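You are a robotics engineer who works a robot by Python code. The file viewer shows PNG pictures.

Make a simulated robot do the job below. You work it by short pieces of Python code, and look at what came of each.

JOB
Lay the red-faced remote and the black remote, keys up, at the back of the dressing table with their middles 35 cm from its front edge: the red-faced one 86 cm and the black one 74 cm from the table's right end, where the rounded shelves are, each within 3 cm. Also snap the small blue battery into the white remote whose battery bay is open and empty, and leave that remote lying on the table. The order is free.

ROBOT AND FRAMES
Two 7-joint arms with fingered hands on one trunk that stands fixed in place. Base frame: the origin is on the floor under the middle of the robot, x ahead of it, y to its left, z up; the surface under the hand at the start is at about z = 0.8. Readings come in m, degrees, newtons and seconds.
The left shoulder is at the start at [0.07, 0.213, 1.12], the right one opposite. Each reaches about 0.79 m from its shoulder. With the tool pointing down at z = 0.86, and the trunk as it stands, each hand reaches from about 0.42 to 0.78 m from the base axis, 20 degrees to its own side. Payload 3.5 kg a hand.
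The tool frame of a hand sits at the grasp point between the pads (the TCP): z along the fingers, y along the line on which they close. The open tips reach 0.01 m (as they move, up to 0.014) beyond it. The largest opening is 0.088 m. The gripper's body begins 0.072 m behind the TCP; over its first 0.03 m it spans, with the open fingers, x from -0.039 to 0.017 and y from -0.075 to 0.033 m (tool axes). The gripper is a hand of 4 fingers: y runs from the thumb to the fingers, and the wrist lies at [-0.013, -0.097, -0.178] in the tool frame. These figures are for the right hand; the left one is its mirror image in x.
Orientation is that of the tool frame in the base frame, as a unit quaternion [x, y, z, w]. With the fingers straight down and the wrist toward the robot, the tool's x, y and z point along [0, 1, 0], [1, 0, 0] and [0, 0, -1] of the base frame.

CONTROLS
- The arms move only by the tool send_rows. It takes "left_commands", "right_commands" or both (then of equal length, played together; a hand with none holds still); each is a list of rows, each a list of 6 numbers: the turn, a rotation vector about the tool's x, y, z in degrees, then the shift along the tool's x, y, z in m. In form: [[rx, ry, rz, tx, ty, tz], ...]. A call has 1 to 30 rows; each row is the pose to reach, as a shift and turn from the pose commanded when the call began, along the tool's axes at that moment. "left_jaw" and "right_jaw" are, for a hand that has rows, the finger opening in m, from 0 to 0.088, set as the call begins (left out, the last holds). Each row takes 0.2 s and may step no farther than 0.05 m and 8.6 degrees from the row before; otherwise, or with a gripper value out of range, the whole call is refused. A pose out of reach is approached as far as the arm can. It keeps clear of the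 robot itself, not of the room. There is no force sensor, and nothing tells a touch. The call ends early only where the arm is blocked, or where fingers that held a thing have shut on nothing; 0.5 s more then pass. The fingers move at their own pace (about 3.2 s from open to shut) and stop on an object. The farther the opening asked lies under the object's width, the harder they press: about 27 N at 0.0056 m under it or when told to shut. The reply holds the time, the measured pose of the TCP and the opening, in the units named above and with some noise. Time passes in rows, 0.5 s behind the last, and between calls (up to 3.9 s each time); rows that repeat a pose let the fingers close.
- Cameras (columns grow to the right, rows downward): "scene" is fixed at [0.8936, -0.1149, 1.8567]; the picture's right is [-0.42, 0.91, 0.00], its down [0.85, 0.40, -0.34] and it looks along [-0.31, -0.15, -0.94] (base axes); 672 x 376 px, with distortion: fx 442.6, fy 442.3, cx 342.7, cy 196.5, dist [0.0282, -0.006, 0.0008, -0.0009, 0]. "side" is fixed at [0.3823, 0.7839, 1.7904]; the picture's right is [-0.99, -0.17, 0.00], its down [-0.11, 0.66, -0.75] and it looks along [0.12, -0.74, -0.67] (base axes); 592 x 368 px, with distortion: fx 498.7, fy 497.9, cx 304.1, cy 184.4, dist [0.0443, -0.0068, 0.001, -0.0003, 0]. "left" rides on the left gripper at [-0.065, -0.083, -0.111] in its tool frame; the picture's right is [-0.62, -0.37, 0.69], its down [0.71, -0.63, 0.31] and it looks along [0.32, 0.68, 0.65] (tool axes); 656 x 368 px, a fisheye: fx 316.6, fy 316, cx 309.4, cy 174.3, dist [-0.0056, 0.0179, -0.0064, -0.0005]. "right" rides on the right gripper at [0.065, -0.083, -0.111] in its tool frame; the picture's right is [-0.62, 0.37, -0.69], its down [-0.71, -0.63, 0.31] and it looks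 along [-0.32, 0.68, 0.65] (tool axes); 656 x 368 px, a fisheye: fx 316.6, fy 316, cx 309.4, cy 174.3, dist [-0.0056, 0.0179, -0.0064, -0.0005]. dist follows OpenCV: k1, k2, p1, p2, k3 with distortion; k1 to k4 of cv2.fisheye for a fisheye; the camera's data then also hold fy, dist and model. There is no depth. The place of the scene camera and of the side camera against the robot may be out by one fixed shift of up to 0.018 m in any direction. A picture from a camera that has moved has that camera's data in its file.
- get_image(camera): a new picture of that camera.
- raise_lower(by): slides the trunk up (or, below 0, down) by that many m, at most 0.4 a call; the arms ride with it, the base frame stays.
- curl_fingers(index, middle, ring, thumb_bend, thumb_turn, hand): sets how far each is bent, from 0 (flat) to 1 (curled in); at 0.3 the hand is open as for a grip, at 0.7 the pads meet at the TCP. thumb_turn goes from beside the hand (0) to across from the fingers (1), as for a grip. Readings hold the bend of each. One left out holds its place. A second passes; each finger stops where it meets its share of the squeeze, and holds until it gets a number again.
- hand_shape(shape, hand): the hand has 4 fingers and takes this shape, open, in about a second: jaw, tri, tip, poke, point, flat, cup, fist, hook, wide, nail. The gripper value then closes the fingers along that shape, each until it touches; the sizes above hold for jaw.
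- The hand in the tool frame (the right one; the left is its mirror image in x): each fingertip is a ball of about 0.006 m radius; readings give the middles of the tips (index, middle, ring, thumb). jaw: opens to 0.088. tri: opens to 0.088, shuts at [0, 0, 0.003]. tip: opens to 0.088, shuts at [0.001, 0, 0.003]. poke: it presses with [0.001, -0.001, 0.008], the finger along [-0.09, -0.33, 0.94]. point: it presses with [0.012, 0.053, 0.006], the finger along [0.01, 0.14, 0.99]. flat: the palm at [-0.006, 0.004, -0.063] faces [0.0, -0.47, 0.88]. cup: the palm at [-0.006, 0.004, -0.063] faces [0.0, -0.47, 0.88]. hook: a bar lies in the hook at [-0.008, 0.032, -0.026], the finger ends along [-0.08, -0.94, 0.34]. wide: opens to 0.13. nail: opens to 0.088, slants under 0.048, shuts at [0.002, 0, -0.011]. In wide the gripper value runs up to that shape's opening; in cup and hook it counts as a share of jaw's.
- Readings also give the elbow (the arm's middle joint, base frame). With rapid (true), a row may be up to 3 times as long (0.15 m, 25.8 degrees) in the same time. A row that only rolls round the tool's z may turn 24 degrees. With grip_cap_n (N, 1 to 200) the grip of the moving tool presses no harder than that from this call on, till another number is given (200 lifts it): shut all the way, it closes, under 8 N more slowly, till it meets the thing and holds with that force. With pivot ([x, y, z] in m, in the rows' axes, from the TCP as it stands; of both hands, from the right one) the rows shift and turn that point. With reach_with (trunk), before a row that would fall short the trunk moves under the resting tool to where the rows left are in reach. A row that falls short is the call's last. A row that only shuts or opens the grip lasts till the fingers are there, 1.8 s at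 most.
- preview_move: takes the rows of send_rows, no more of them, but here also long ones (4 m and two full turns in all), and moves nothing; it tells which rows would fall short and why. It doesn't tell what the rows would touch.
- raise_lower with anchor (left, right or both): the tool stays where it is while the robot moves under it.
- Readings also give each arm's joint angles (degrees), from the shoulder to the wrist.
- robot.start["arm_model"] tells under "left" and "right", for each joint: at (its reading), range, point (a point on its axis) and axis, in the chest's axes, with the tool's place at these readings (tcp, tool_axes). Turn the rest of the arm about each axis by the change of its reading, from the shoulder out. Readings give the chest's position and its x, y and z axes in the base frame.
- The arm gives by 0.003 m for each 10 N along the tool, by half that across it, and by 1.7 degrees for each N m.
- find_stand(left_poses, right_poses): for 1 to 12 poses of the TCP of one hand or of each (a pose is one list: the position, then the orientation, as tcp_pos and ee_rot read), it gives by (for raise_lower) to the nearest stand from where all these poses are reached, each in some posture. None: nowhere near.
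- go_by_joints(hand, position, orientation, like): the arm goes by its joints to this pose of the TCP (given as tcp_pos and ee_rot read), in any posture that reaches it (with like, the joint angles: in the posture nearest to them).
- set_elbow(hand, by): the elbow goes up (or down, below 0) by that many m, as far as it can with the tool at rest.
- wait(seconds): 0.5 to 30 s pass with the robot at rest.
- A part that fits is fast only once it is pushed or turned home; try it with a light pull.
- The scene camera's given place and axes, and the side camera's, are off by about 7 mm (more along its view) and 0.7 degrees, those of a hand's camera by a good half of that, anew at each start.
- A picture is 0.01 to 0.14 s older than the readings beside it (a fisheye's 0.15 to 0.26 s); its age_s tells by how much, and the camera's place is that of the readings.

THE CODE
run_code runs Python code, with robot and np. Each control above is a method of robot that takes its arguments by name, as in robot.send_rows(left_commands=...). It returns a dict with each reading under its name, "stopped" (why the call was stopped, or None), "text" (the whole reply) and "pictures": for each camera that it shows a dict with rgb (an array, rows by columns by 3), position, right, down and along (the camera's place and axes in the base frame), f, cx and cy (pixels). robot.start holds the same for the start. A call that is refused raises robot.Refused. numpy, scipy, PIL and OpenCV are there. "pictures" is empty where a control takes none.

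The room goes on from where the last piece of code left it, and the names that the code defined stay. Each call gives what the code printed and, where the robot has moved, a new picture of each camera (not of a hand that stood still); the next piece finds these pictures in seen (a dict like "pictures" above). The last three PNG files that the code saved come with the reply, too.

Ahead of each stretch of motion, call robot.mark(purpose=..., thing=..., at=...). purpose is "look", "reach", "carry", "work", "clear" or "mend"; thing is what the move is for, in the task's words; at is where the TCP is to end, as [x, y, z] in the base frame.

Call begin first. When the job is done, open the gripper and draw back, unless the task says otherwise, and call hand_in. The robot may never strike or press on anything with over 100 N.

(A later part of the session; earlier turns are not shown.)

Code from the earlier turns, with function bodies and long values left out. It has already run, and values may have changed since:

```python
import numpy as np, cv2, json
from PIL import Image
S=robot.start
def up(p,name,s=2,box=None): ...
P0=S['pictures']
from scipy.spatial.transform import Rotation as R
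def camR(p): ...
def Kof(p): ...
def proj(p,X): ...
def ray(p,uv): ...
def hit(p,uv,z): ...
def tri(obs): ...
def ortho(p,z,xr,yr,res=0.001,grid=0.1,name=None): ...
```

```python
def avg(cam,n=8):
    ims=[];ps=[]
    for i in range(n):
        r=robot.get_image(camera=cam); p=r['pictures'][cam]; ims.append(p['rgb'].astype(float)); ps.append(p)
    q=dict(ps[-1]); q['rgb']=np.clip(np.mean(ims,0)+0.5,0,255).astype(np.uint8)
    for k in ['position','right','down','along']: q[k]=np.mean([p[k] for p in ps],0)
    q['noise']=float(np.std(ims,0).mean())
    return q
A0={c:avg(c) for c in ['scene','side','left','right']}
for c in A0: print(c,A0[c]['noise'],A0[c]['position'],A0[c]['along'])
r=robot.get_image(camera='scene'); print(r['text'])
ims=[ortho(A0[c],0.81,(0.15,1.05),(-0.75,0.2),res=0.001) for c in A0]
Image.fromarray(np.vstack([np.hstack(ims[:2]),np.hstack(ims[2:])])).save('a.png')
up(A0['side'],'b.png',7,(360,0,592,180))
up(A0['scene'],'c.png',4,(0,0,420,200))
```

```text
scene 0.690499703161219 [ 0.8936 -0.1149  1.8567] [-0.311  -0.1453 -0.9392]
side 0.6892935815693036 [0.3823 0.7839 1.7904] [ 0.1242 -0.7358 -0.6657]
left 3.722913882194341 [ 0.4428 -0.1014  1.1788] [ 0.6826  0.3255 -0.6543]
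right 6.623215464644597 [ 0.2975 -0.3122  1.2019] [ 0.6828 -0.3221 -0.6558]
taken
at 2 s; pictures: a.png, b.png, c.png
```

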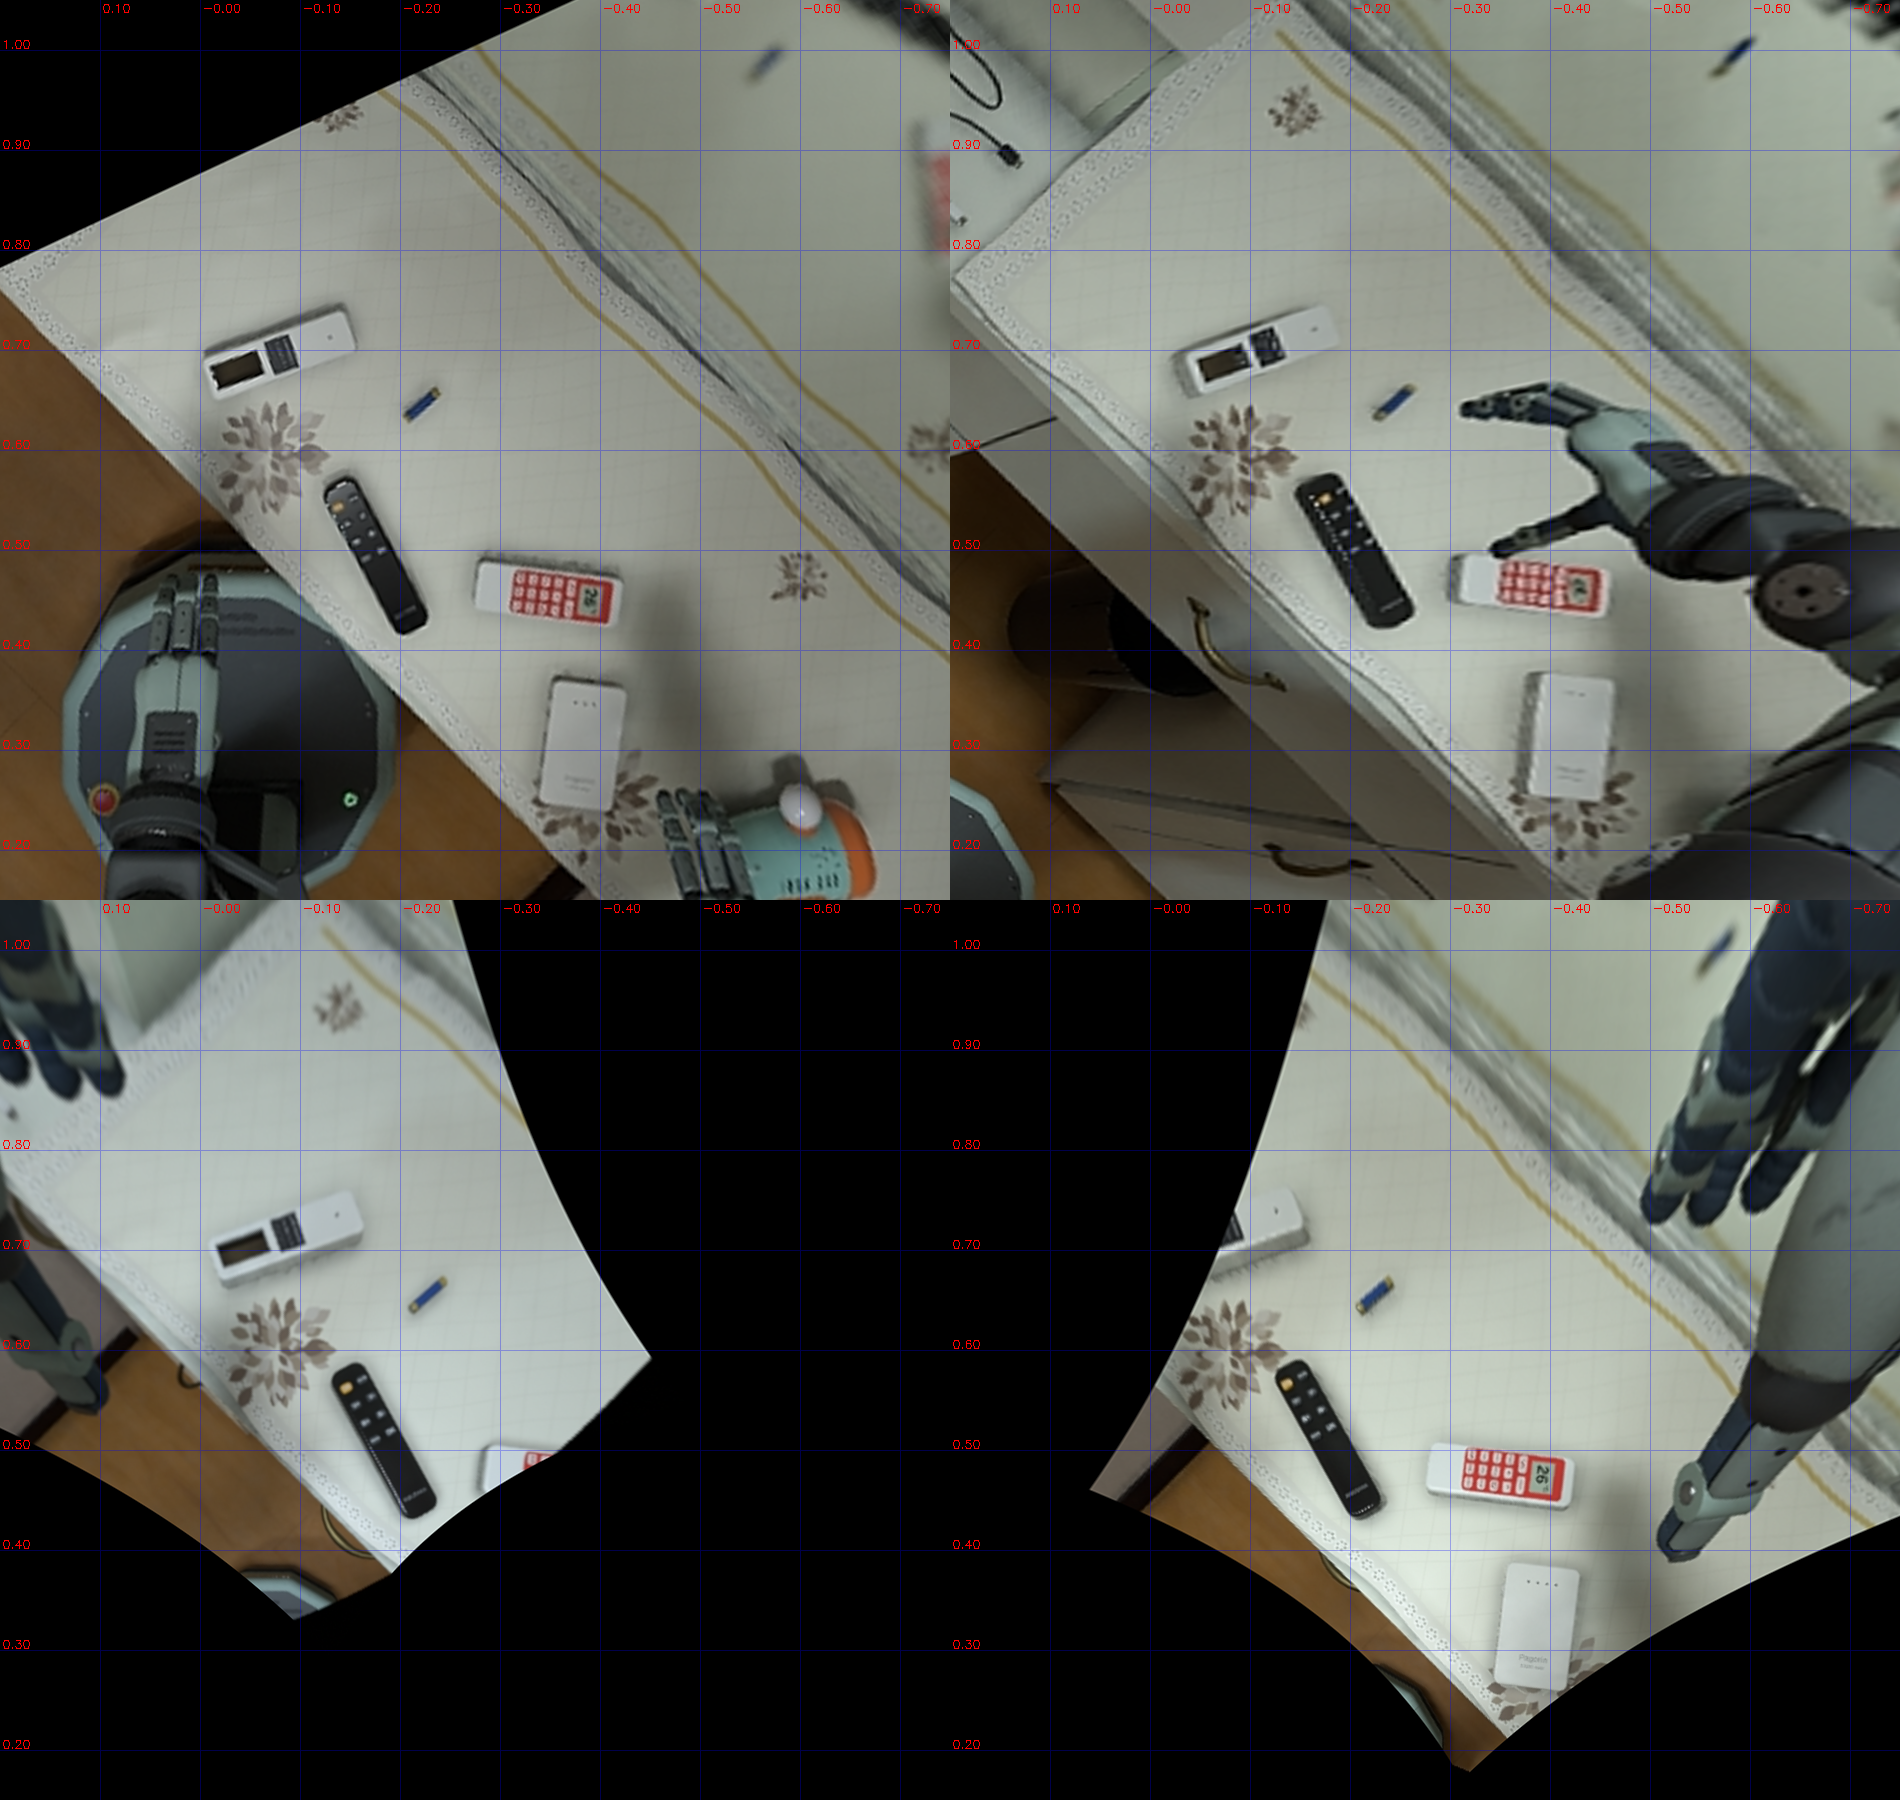

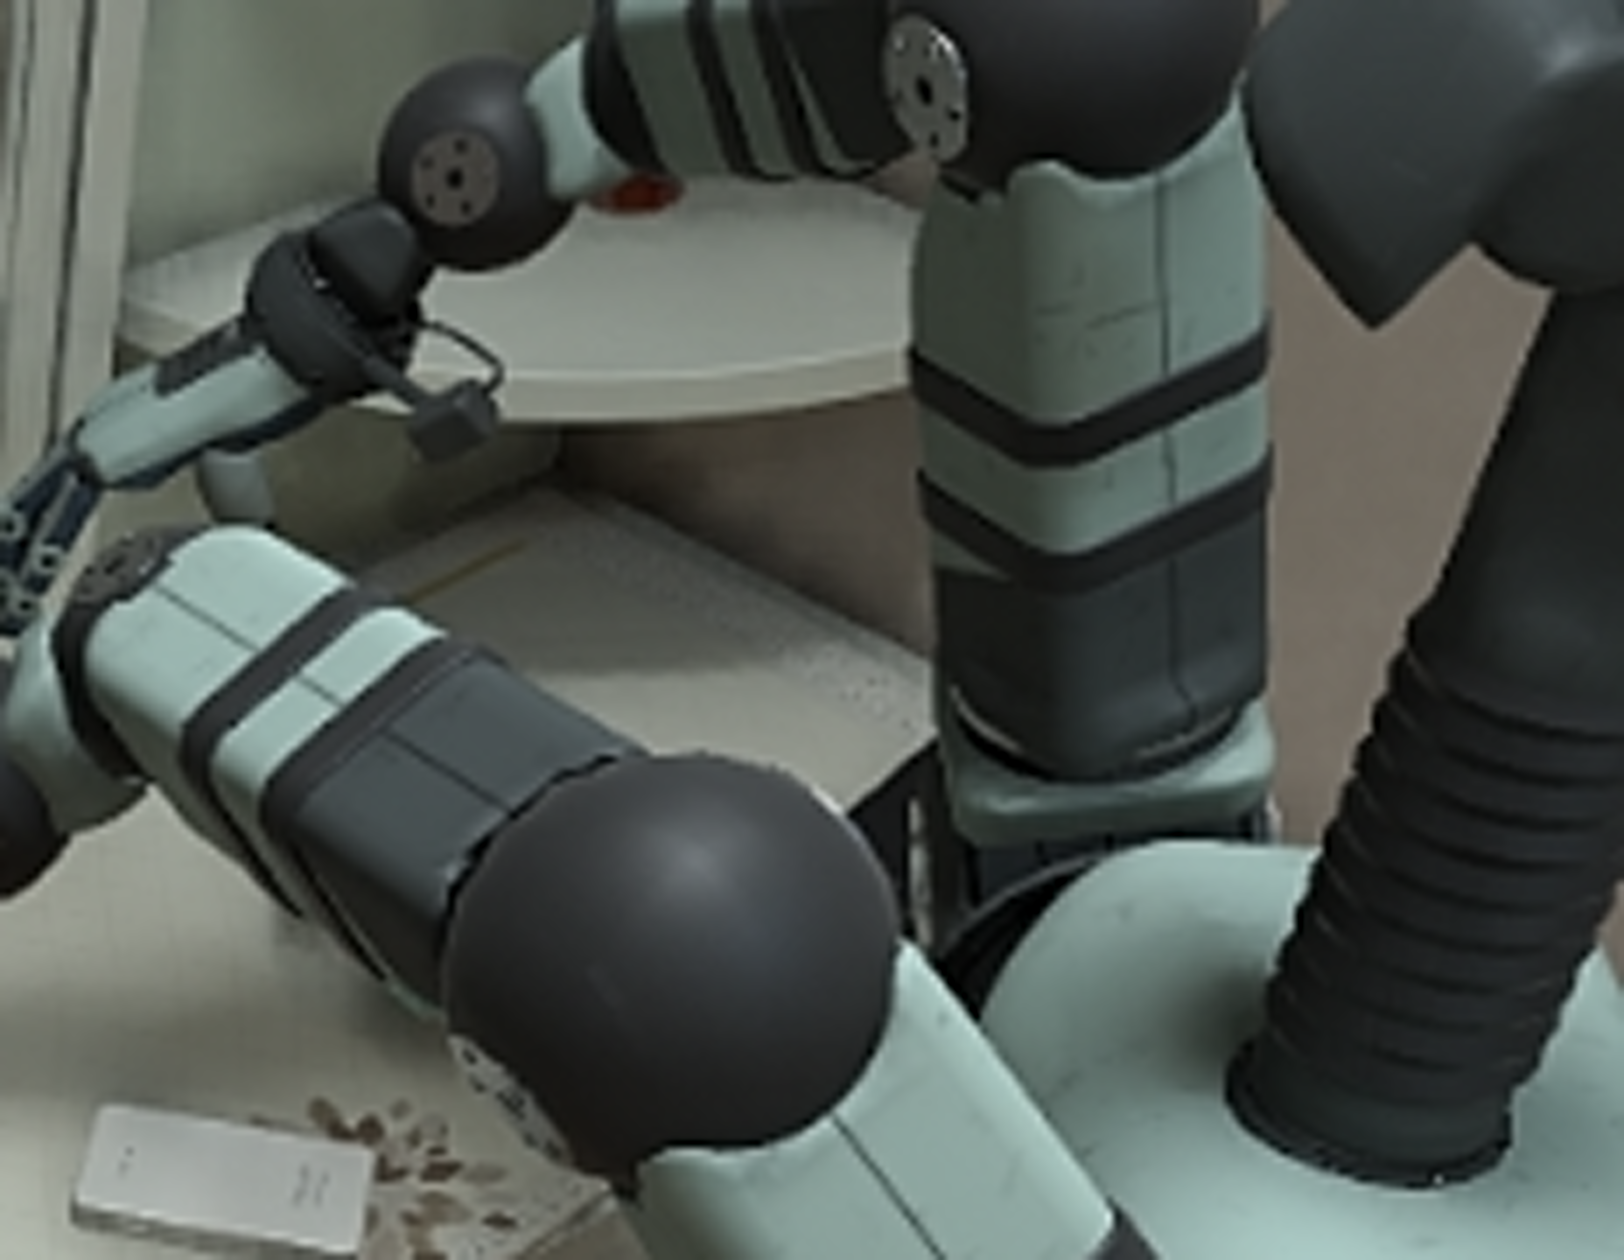

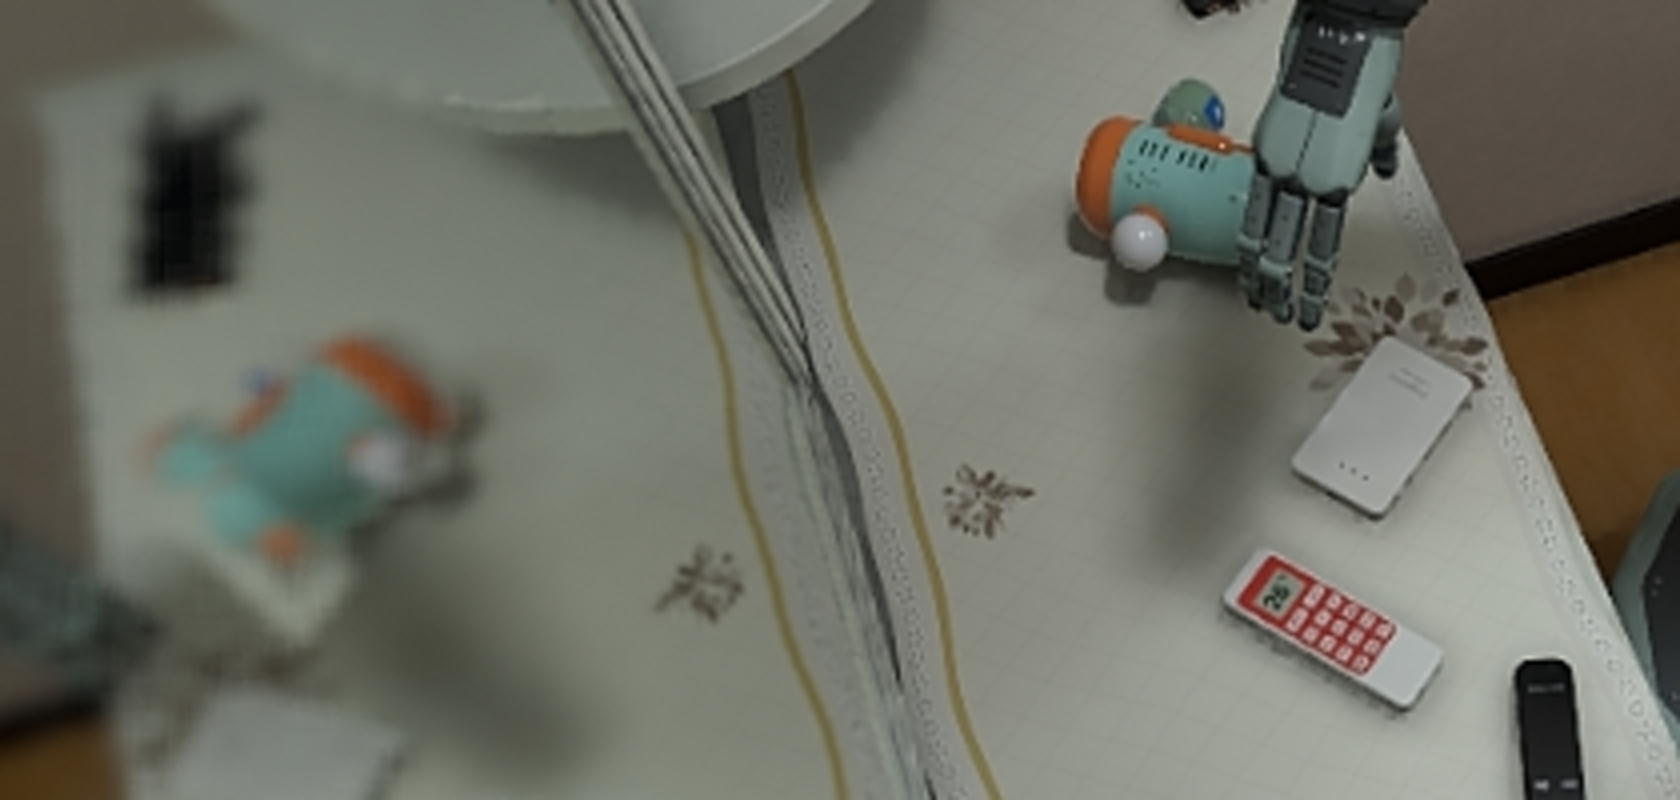

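```python
def crop(p,box,s):
    im=p['rgb'] if isinstance(p,dict) else p
    return cv2.resize(im[box[1]:box[3],box[0]:box[2]],None,fx=s,fy=s,interpolation=cv2.INTER_CUBIC)
def gam(im,g=0.6): return (255*(im/255.)**g).astype(np.uint8)
Image.fromarray(gam(crop(A0['scene'],(330,225,435,305),14))).save('a.png')
Image.fromarray(gam(crop(A0['side'],(220,180,310,260),14))).save('b.png')
Image.fromarray(gam(crop(A0['left'],(370,65,530,205),9))).save('c.png')
```

```text
at 2 s; pictures: a.png, b.png, c.png
```

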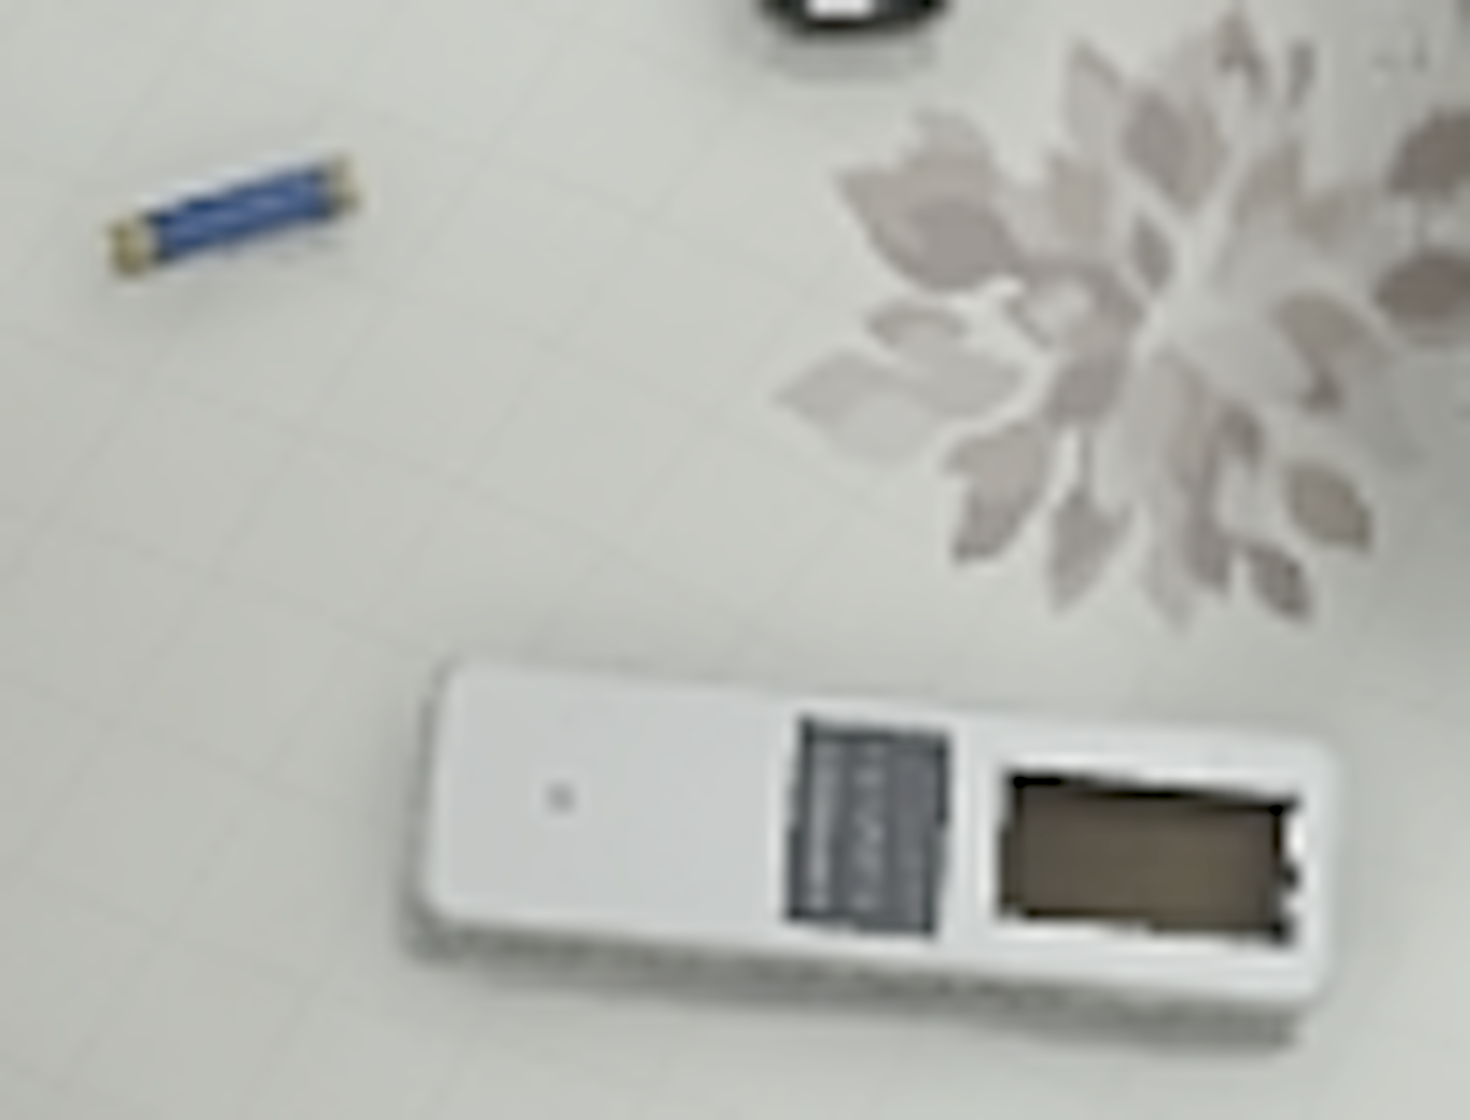

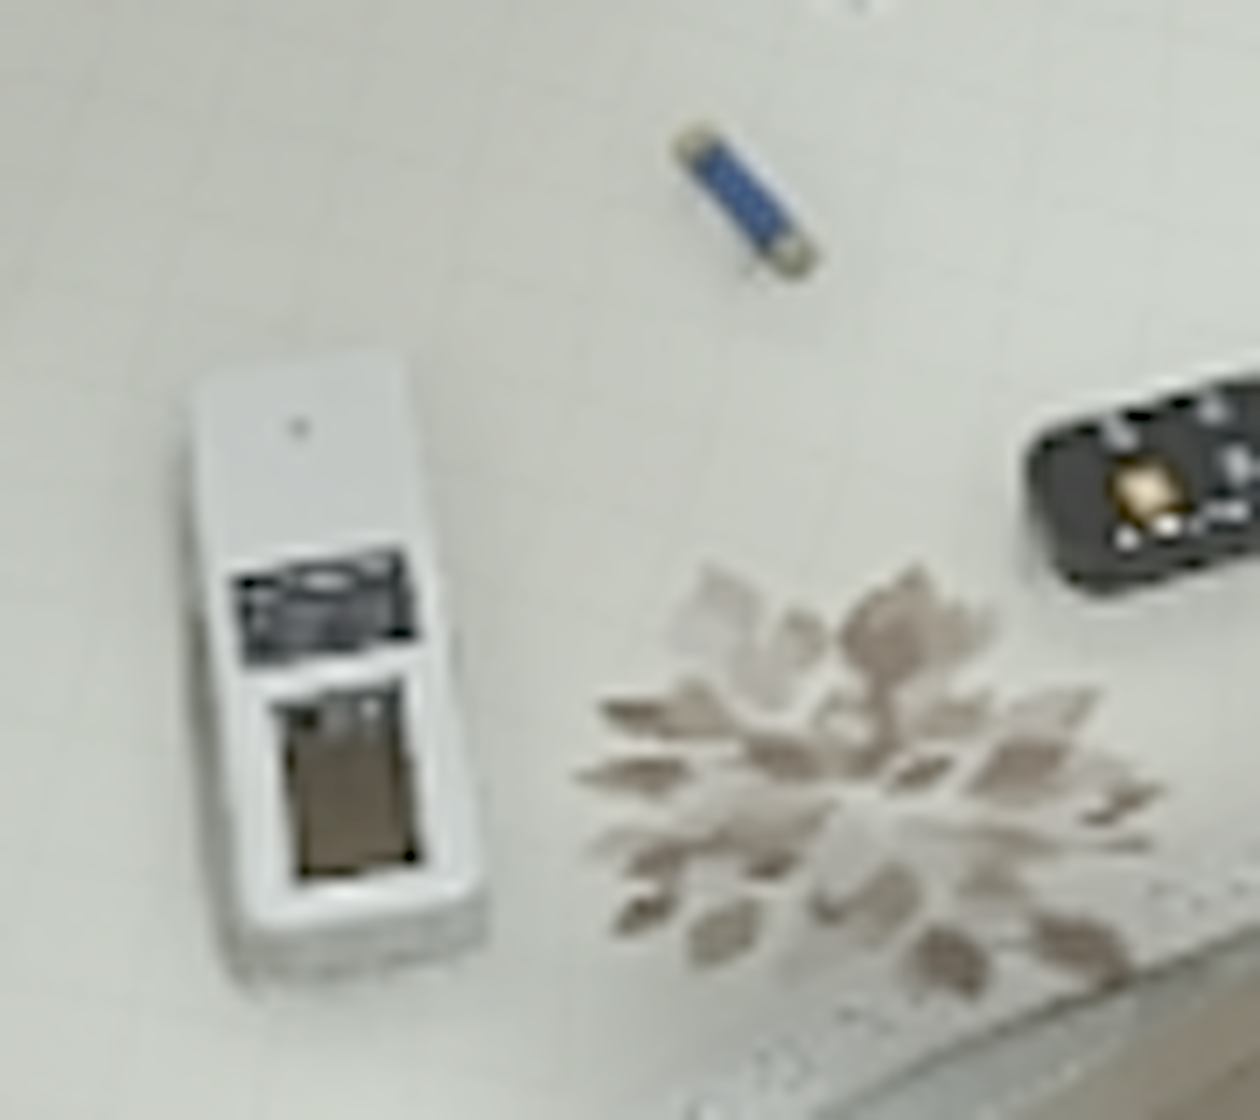

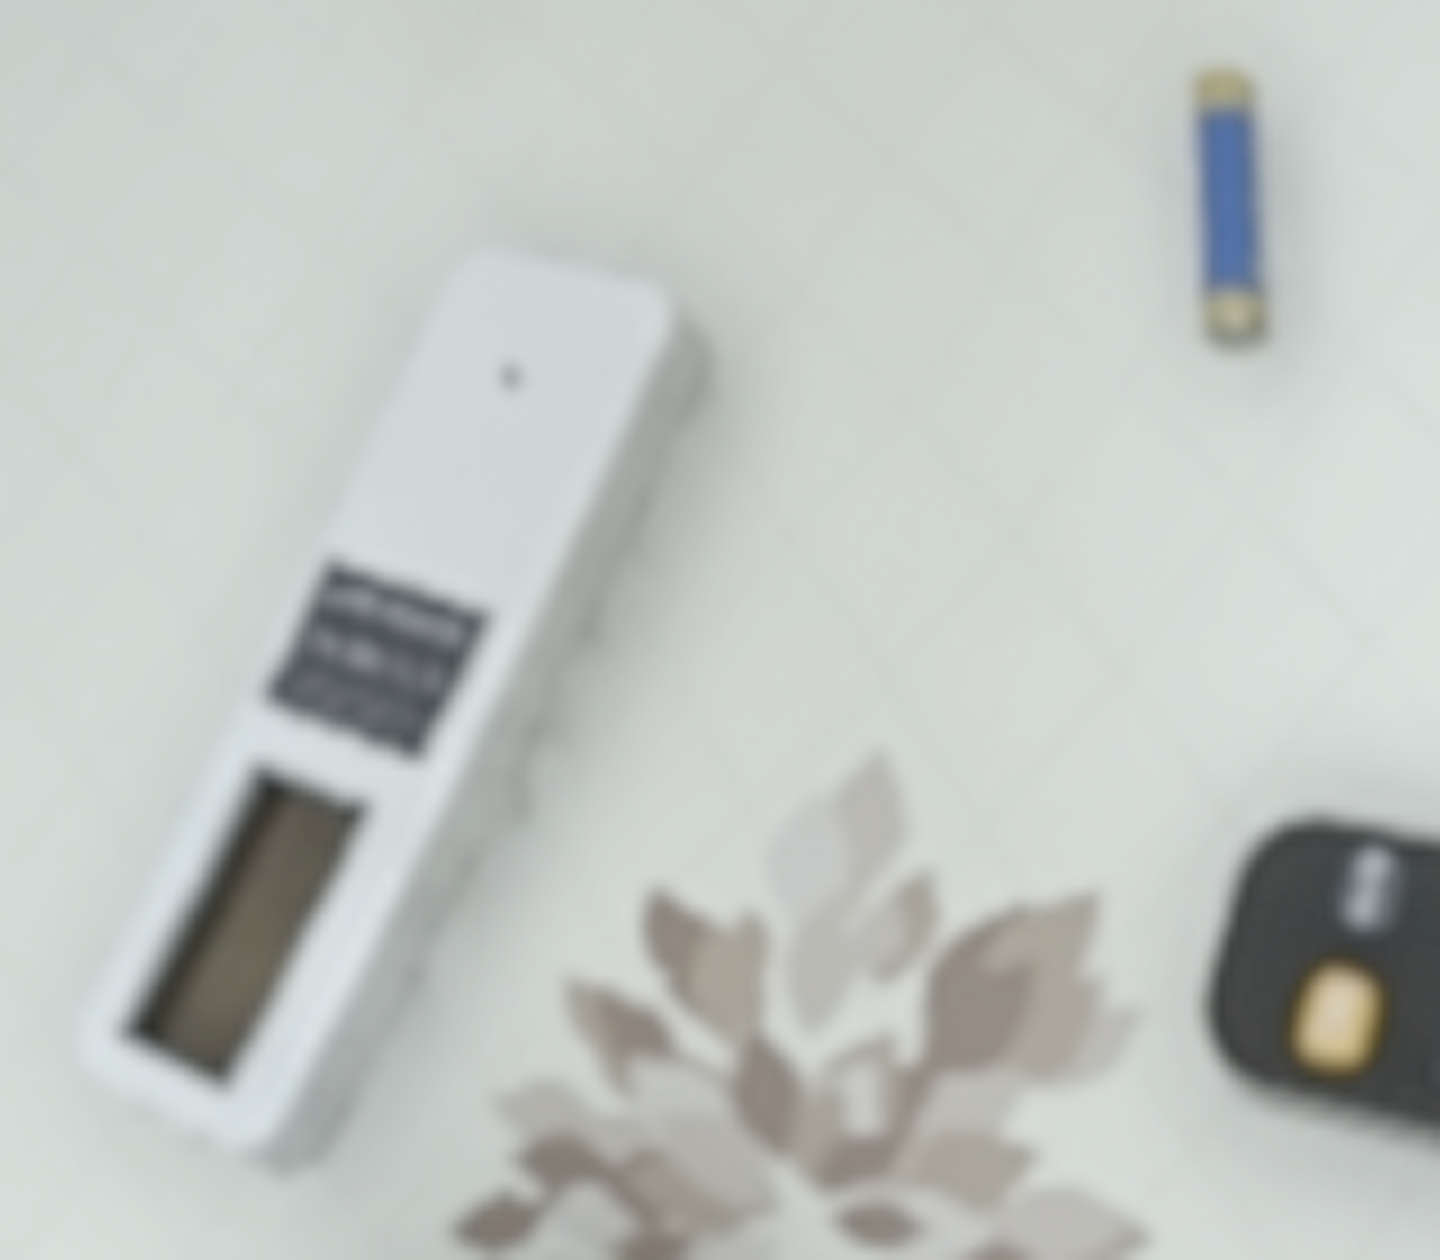

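```python
def patch(p,c,half,res=0.001):
    n=int(round(half/res)); a=np.arange(-n,n+1)*res
    Y,X=np.meshgrid(c[1]-a,c[0]-a)
    uv=proj(p,np.c_[X.ravel(),Y.ravel(),np.full(X.size,c[2])]).astype(np.float32)
    h,w=p['rgb'].shape[:2]
    ok=((uv[:,0]>0)&(uv[:,0]<w-1)&(uv[:,1]>0)&(uv[:,1]<h-1)).mean()
    return cv2.remap(p['rgb'],uv[:,0].reshape(X.shape),uv[:,1].reshape(X.shape),cv2.INTER_CUBIC,borderMode=cv2.BORDER_REPLICATE),ok
def match(pa,ca,pb,cb,half,srch=0.025,res=0.001,bl=1.5):
    t,ok=patch(pa,ca,half,res); s,_=patch(pb,cb,half+srch,res)
    g=lambda im: cv2.GaussianBlur(cv2.cvtColor(im,cv2.COLOR_RGB2GRAY).astype(np.float32),(0,0),bl)
    m=cv2.matchTemplate(g(s),g(t),cv2.TM_CCOEFF_NORMED)
    i,j=np.unravel_index(np.argmax(m),m.shape)
    if i in(0,m.shape[0]-1) or j in (0,m.shape[1]-1): return None,0
    di=0.5*(m[i-1,j]-m[i+1,j])/(m[i-1,j]-2*m[i,j]+m[i+1,j]); dj=0.5*(m[i,j-1]-m[i,j+1])/(m[i,j-1]-2*m[i,j]+m[i,j+1])
    n=(m.shape[0]-1)/2
    X=np.array([cb[0]-(i+di-n)*res,cb[1]-(j+dj-n)*res,cb[2]])
    _,ok2=patch(pb,X,half,res)
    return proj(pb,X)[0],(m[i,j] if ok2>0.93 else 0)
feats={ # name:(refcam,xyz,half,cams,onplane)
'f1a':('scene',(0.62,-0.055,0.81),0.025,['side','left','right'],1),
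'f1b':('scene',(0.605,-0.10,0.81),0.022,['side','left','right'],1),
'f1c':('scene',(0.565,-0.07,0.81),0.025,['side','left','right'],1),
'f1d':('scene',(0.595,-0.04,0.81),0.022,['side','left','right'],1),
'f2':('side',(0.94,-0.145,0.81),0.035,['left'],1),
'yend':('side',(1.013,-0.132,0.81),0.018,['left'],1),
'f3':('scene',(0.245,-0.44,0.81),0.02,['side'],1),
'f3b':('scene',(0.215,-0.39,0.81),0.018,['side'],1),
'bat':('scene',(0.6465,-0.2215,0.815),0.028,['side','left','right'],0),
'hole':('scene',(0.716,-0.130,0.83),0.01,['side','left','right'],0),
'label':('scene',(0.70,-0.083,0.83),0.019,['side','left'],0),
'okey':('left',(0.555,-0.142,0.83),0.014,['side','scene','right'],0),
'bkeys':('left',(0.515,-0.175,0.83),0.016,['scene','right'],0),
'rkeys':('scene',(0.468,-0.335,0.83),0.024,['side','right'],0),
'rdisp':('scene',(0.462,-0.385,0.83),0.022,['side','right'],0),
'pdots':('scene',(0.355,-0.381,0.825),0.016,['side','right'],0),
}
OBS=[] # (pic, camname, feat, uv, sigma)
for n,(rc,c,h,cams,pl) in feats.items():
    o=[(A0[rc],rc,n,proj(A0[rc],c)[0],0.4)]; txt=''
    for cb in cams:
        uv,sc=match(A0[rc],c,A0[cb],c,h,srch=0.03 if n not in('hole','pdots') else 0.018)
        txt+=' %s %.2f %s'%(cb,sc,None if uv is None else np.round((hit(A0[cb],uv,c[2])[0]-c)[:2]*1000,1))
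        if sc>0.6:o.append((A0[cb],cb,n,uv,0.4))
    print(n,txt); OBS+=o
def tool(r,h): return np.array(r[h+'_tcp_pos']),R.from_quat(r[h+'_ee_rot'])
def robpts(r,h):
    t,Q=tool(r,h); sx=1 if h=='right' else -1
    return np.vstack([t+Q.apply(np.array(r[h+'_fingertips'])),t+Q.apply([-0.013*sx,-0.097,-0.178]),r[h+'_elbow']])
def draw(p,X,box,s,col=(255,0,0),g=0.7):
    im=gam(crop(p,box,s),g).copy()
    for u in proj(p,X):
        cv2.drawMarker(im,(int((u[0]-box[0]+.5)*s),int((u[1]-box[1]+.5)*s)),col,cv2.MARKER_CROSS,14,1)
    return im
X=np.vstack([robpts(S,'left'),robpts(S,'right')])
Image.fromarray(draw(A0['scene'],X,(290,0,600,240),5)).save('a.png')
Image.fromarray(draw(A0['side'],X,(260,0,560,200),5)).save('b.png')
Image.fromarray(np.hstack([draw(A0['left'],robpts(S,'left'),(220,120,400,350),5),draw(A0['right'],robpts(S,'right'),(215,120,395,350),5)])).save('c.png')
```

```text
f1a  side 0.93 [ -3.3 -16.9] left 0.95 [ 4.5 -7.7] right 0.95 [ 1.7 -8.7]
f1b  side 0.98 [ -2.6 -17.6] left 0.98 [ 5.1 -7.4] right 0.98 [ 2.2 -8.6]
f1c  side 0.95 [ -2.9 -18.5] left 0.97 [ 5.9 -8. ] right 0.97 [ 2.9 -9.4]
f1d  side 0.89 [ -3.7 -18.5] left 0.95 [ 4.8 -8.9] right 0.94 [  1.8 -10.2]
f2  left 0.96 [3.3 5.6]
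yend  left 0.94 [2. 4.]
f3  side 0.00 None
f3b  side 0.97 [  2.2 -26.7]
bat  side 0.97 [ -1.  -16.8] left 0.97 [ 4.9 -5. ] right 0.96 [ 1.9 -5.5]
hole  side 0.93 [ -2.4 -15.4] left 0.95 [ 3.  -5.3] right 0.96 [ 0.5 -5.9]
label  side 0.97 [ -2.9 -16.9] left 0.95 [ 3.7 -6.7]
okey  side 0.68 [-7.9  3.8] scene 0.79 [-6.  6.] right 0.93 [-2.8 -3.6]
bkeys  scene 0.79 [-6.4  3.9] right 0.88 [-2.3 -3.3]
rkeys  side 0.61 [  0.4 -20.1] right 0.76 [ 5.7 -4. ]
rdisp  side 0.83 [  1.1 -19.8] right 0.87 [ 5.5 -3. ]
pdots  side 0.62 [  2.6 -12.6] right 0.79 [  8.  -12.8]
at 2 s; pictures: a.png, b.png, c.png
```

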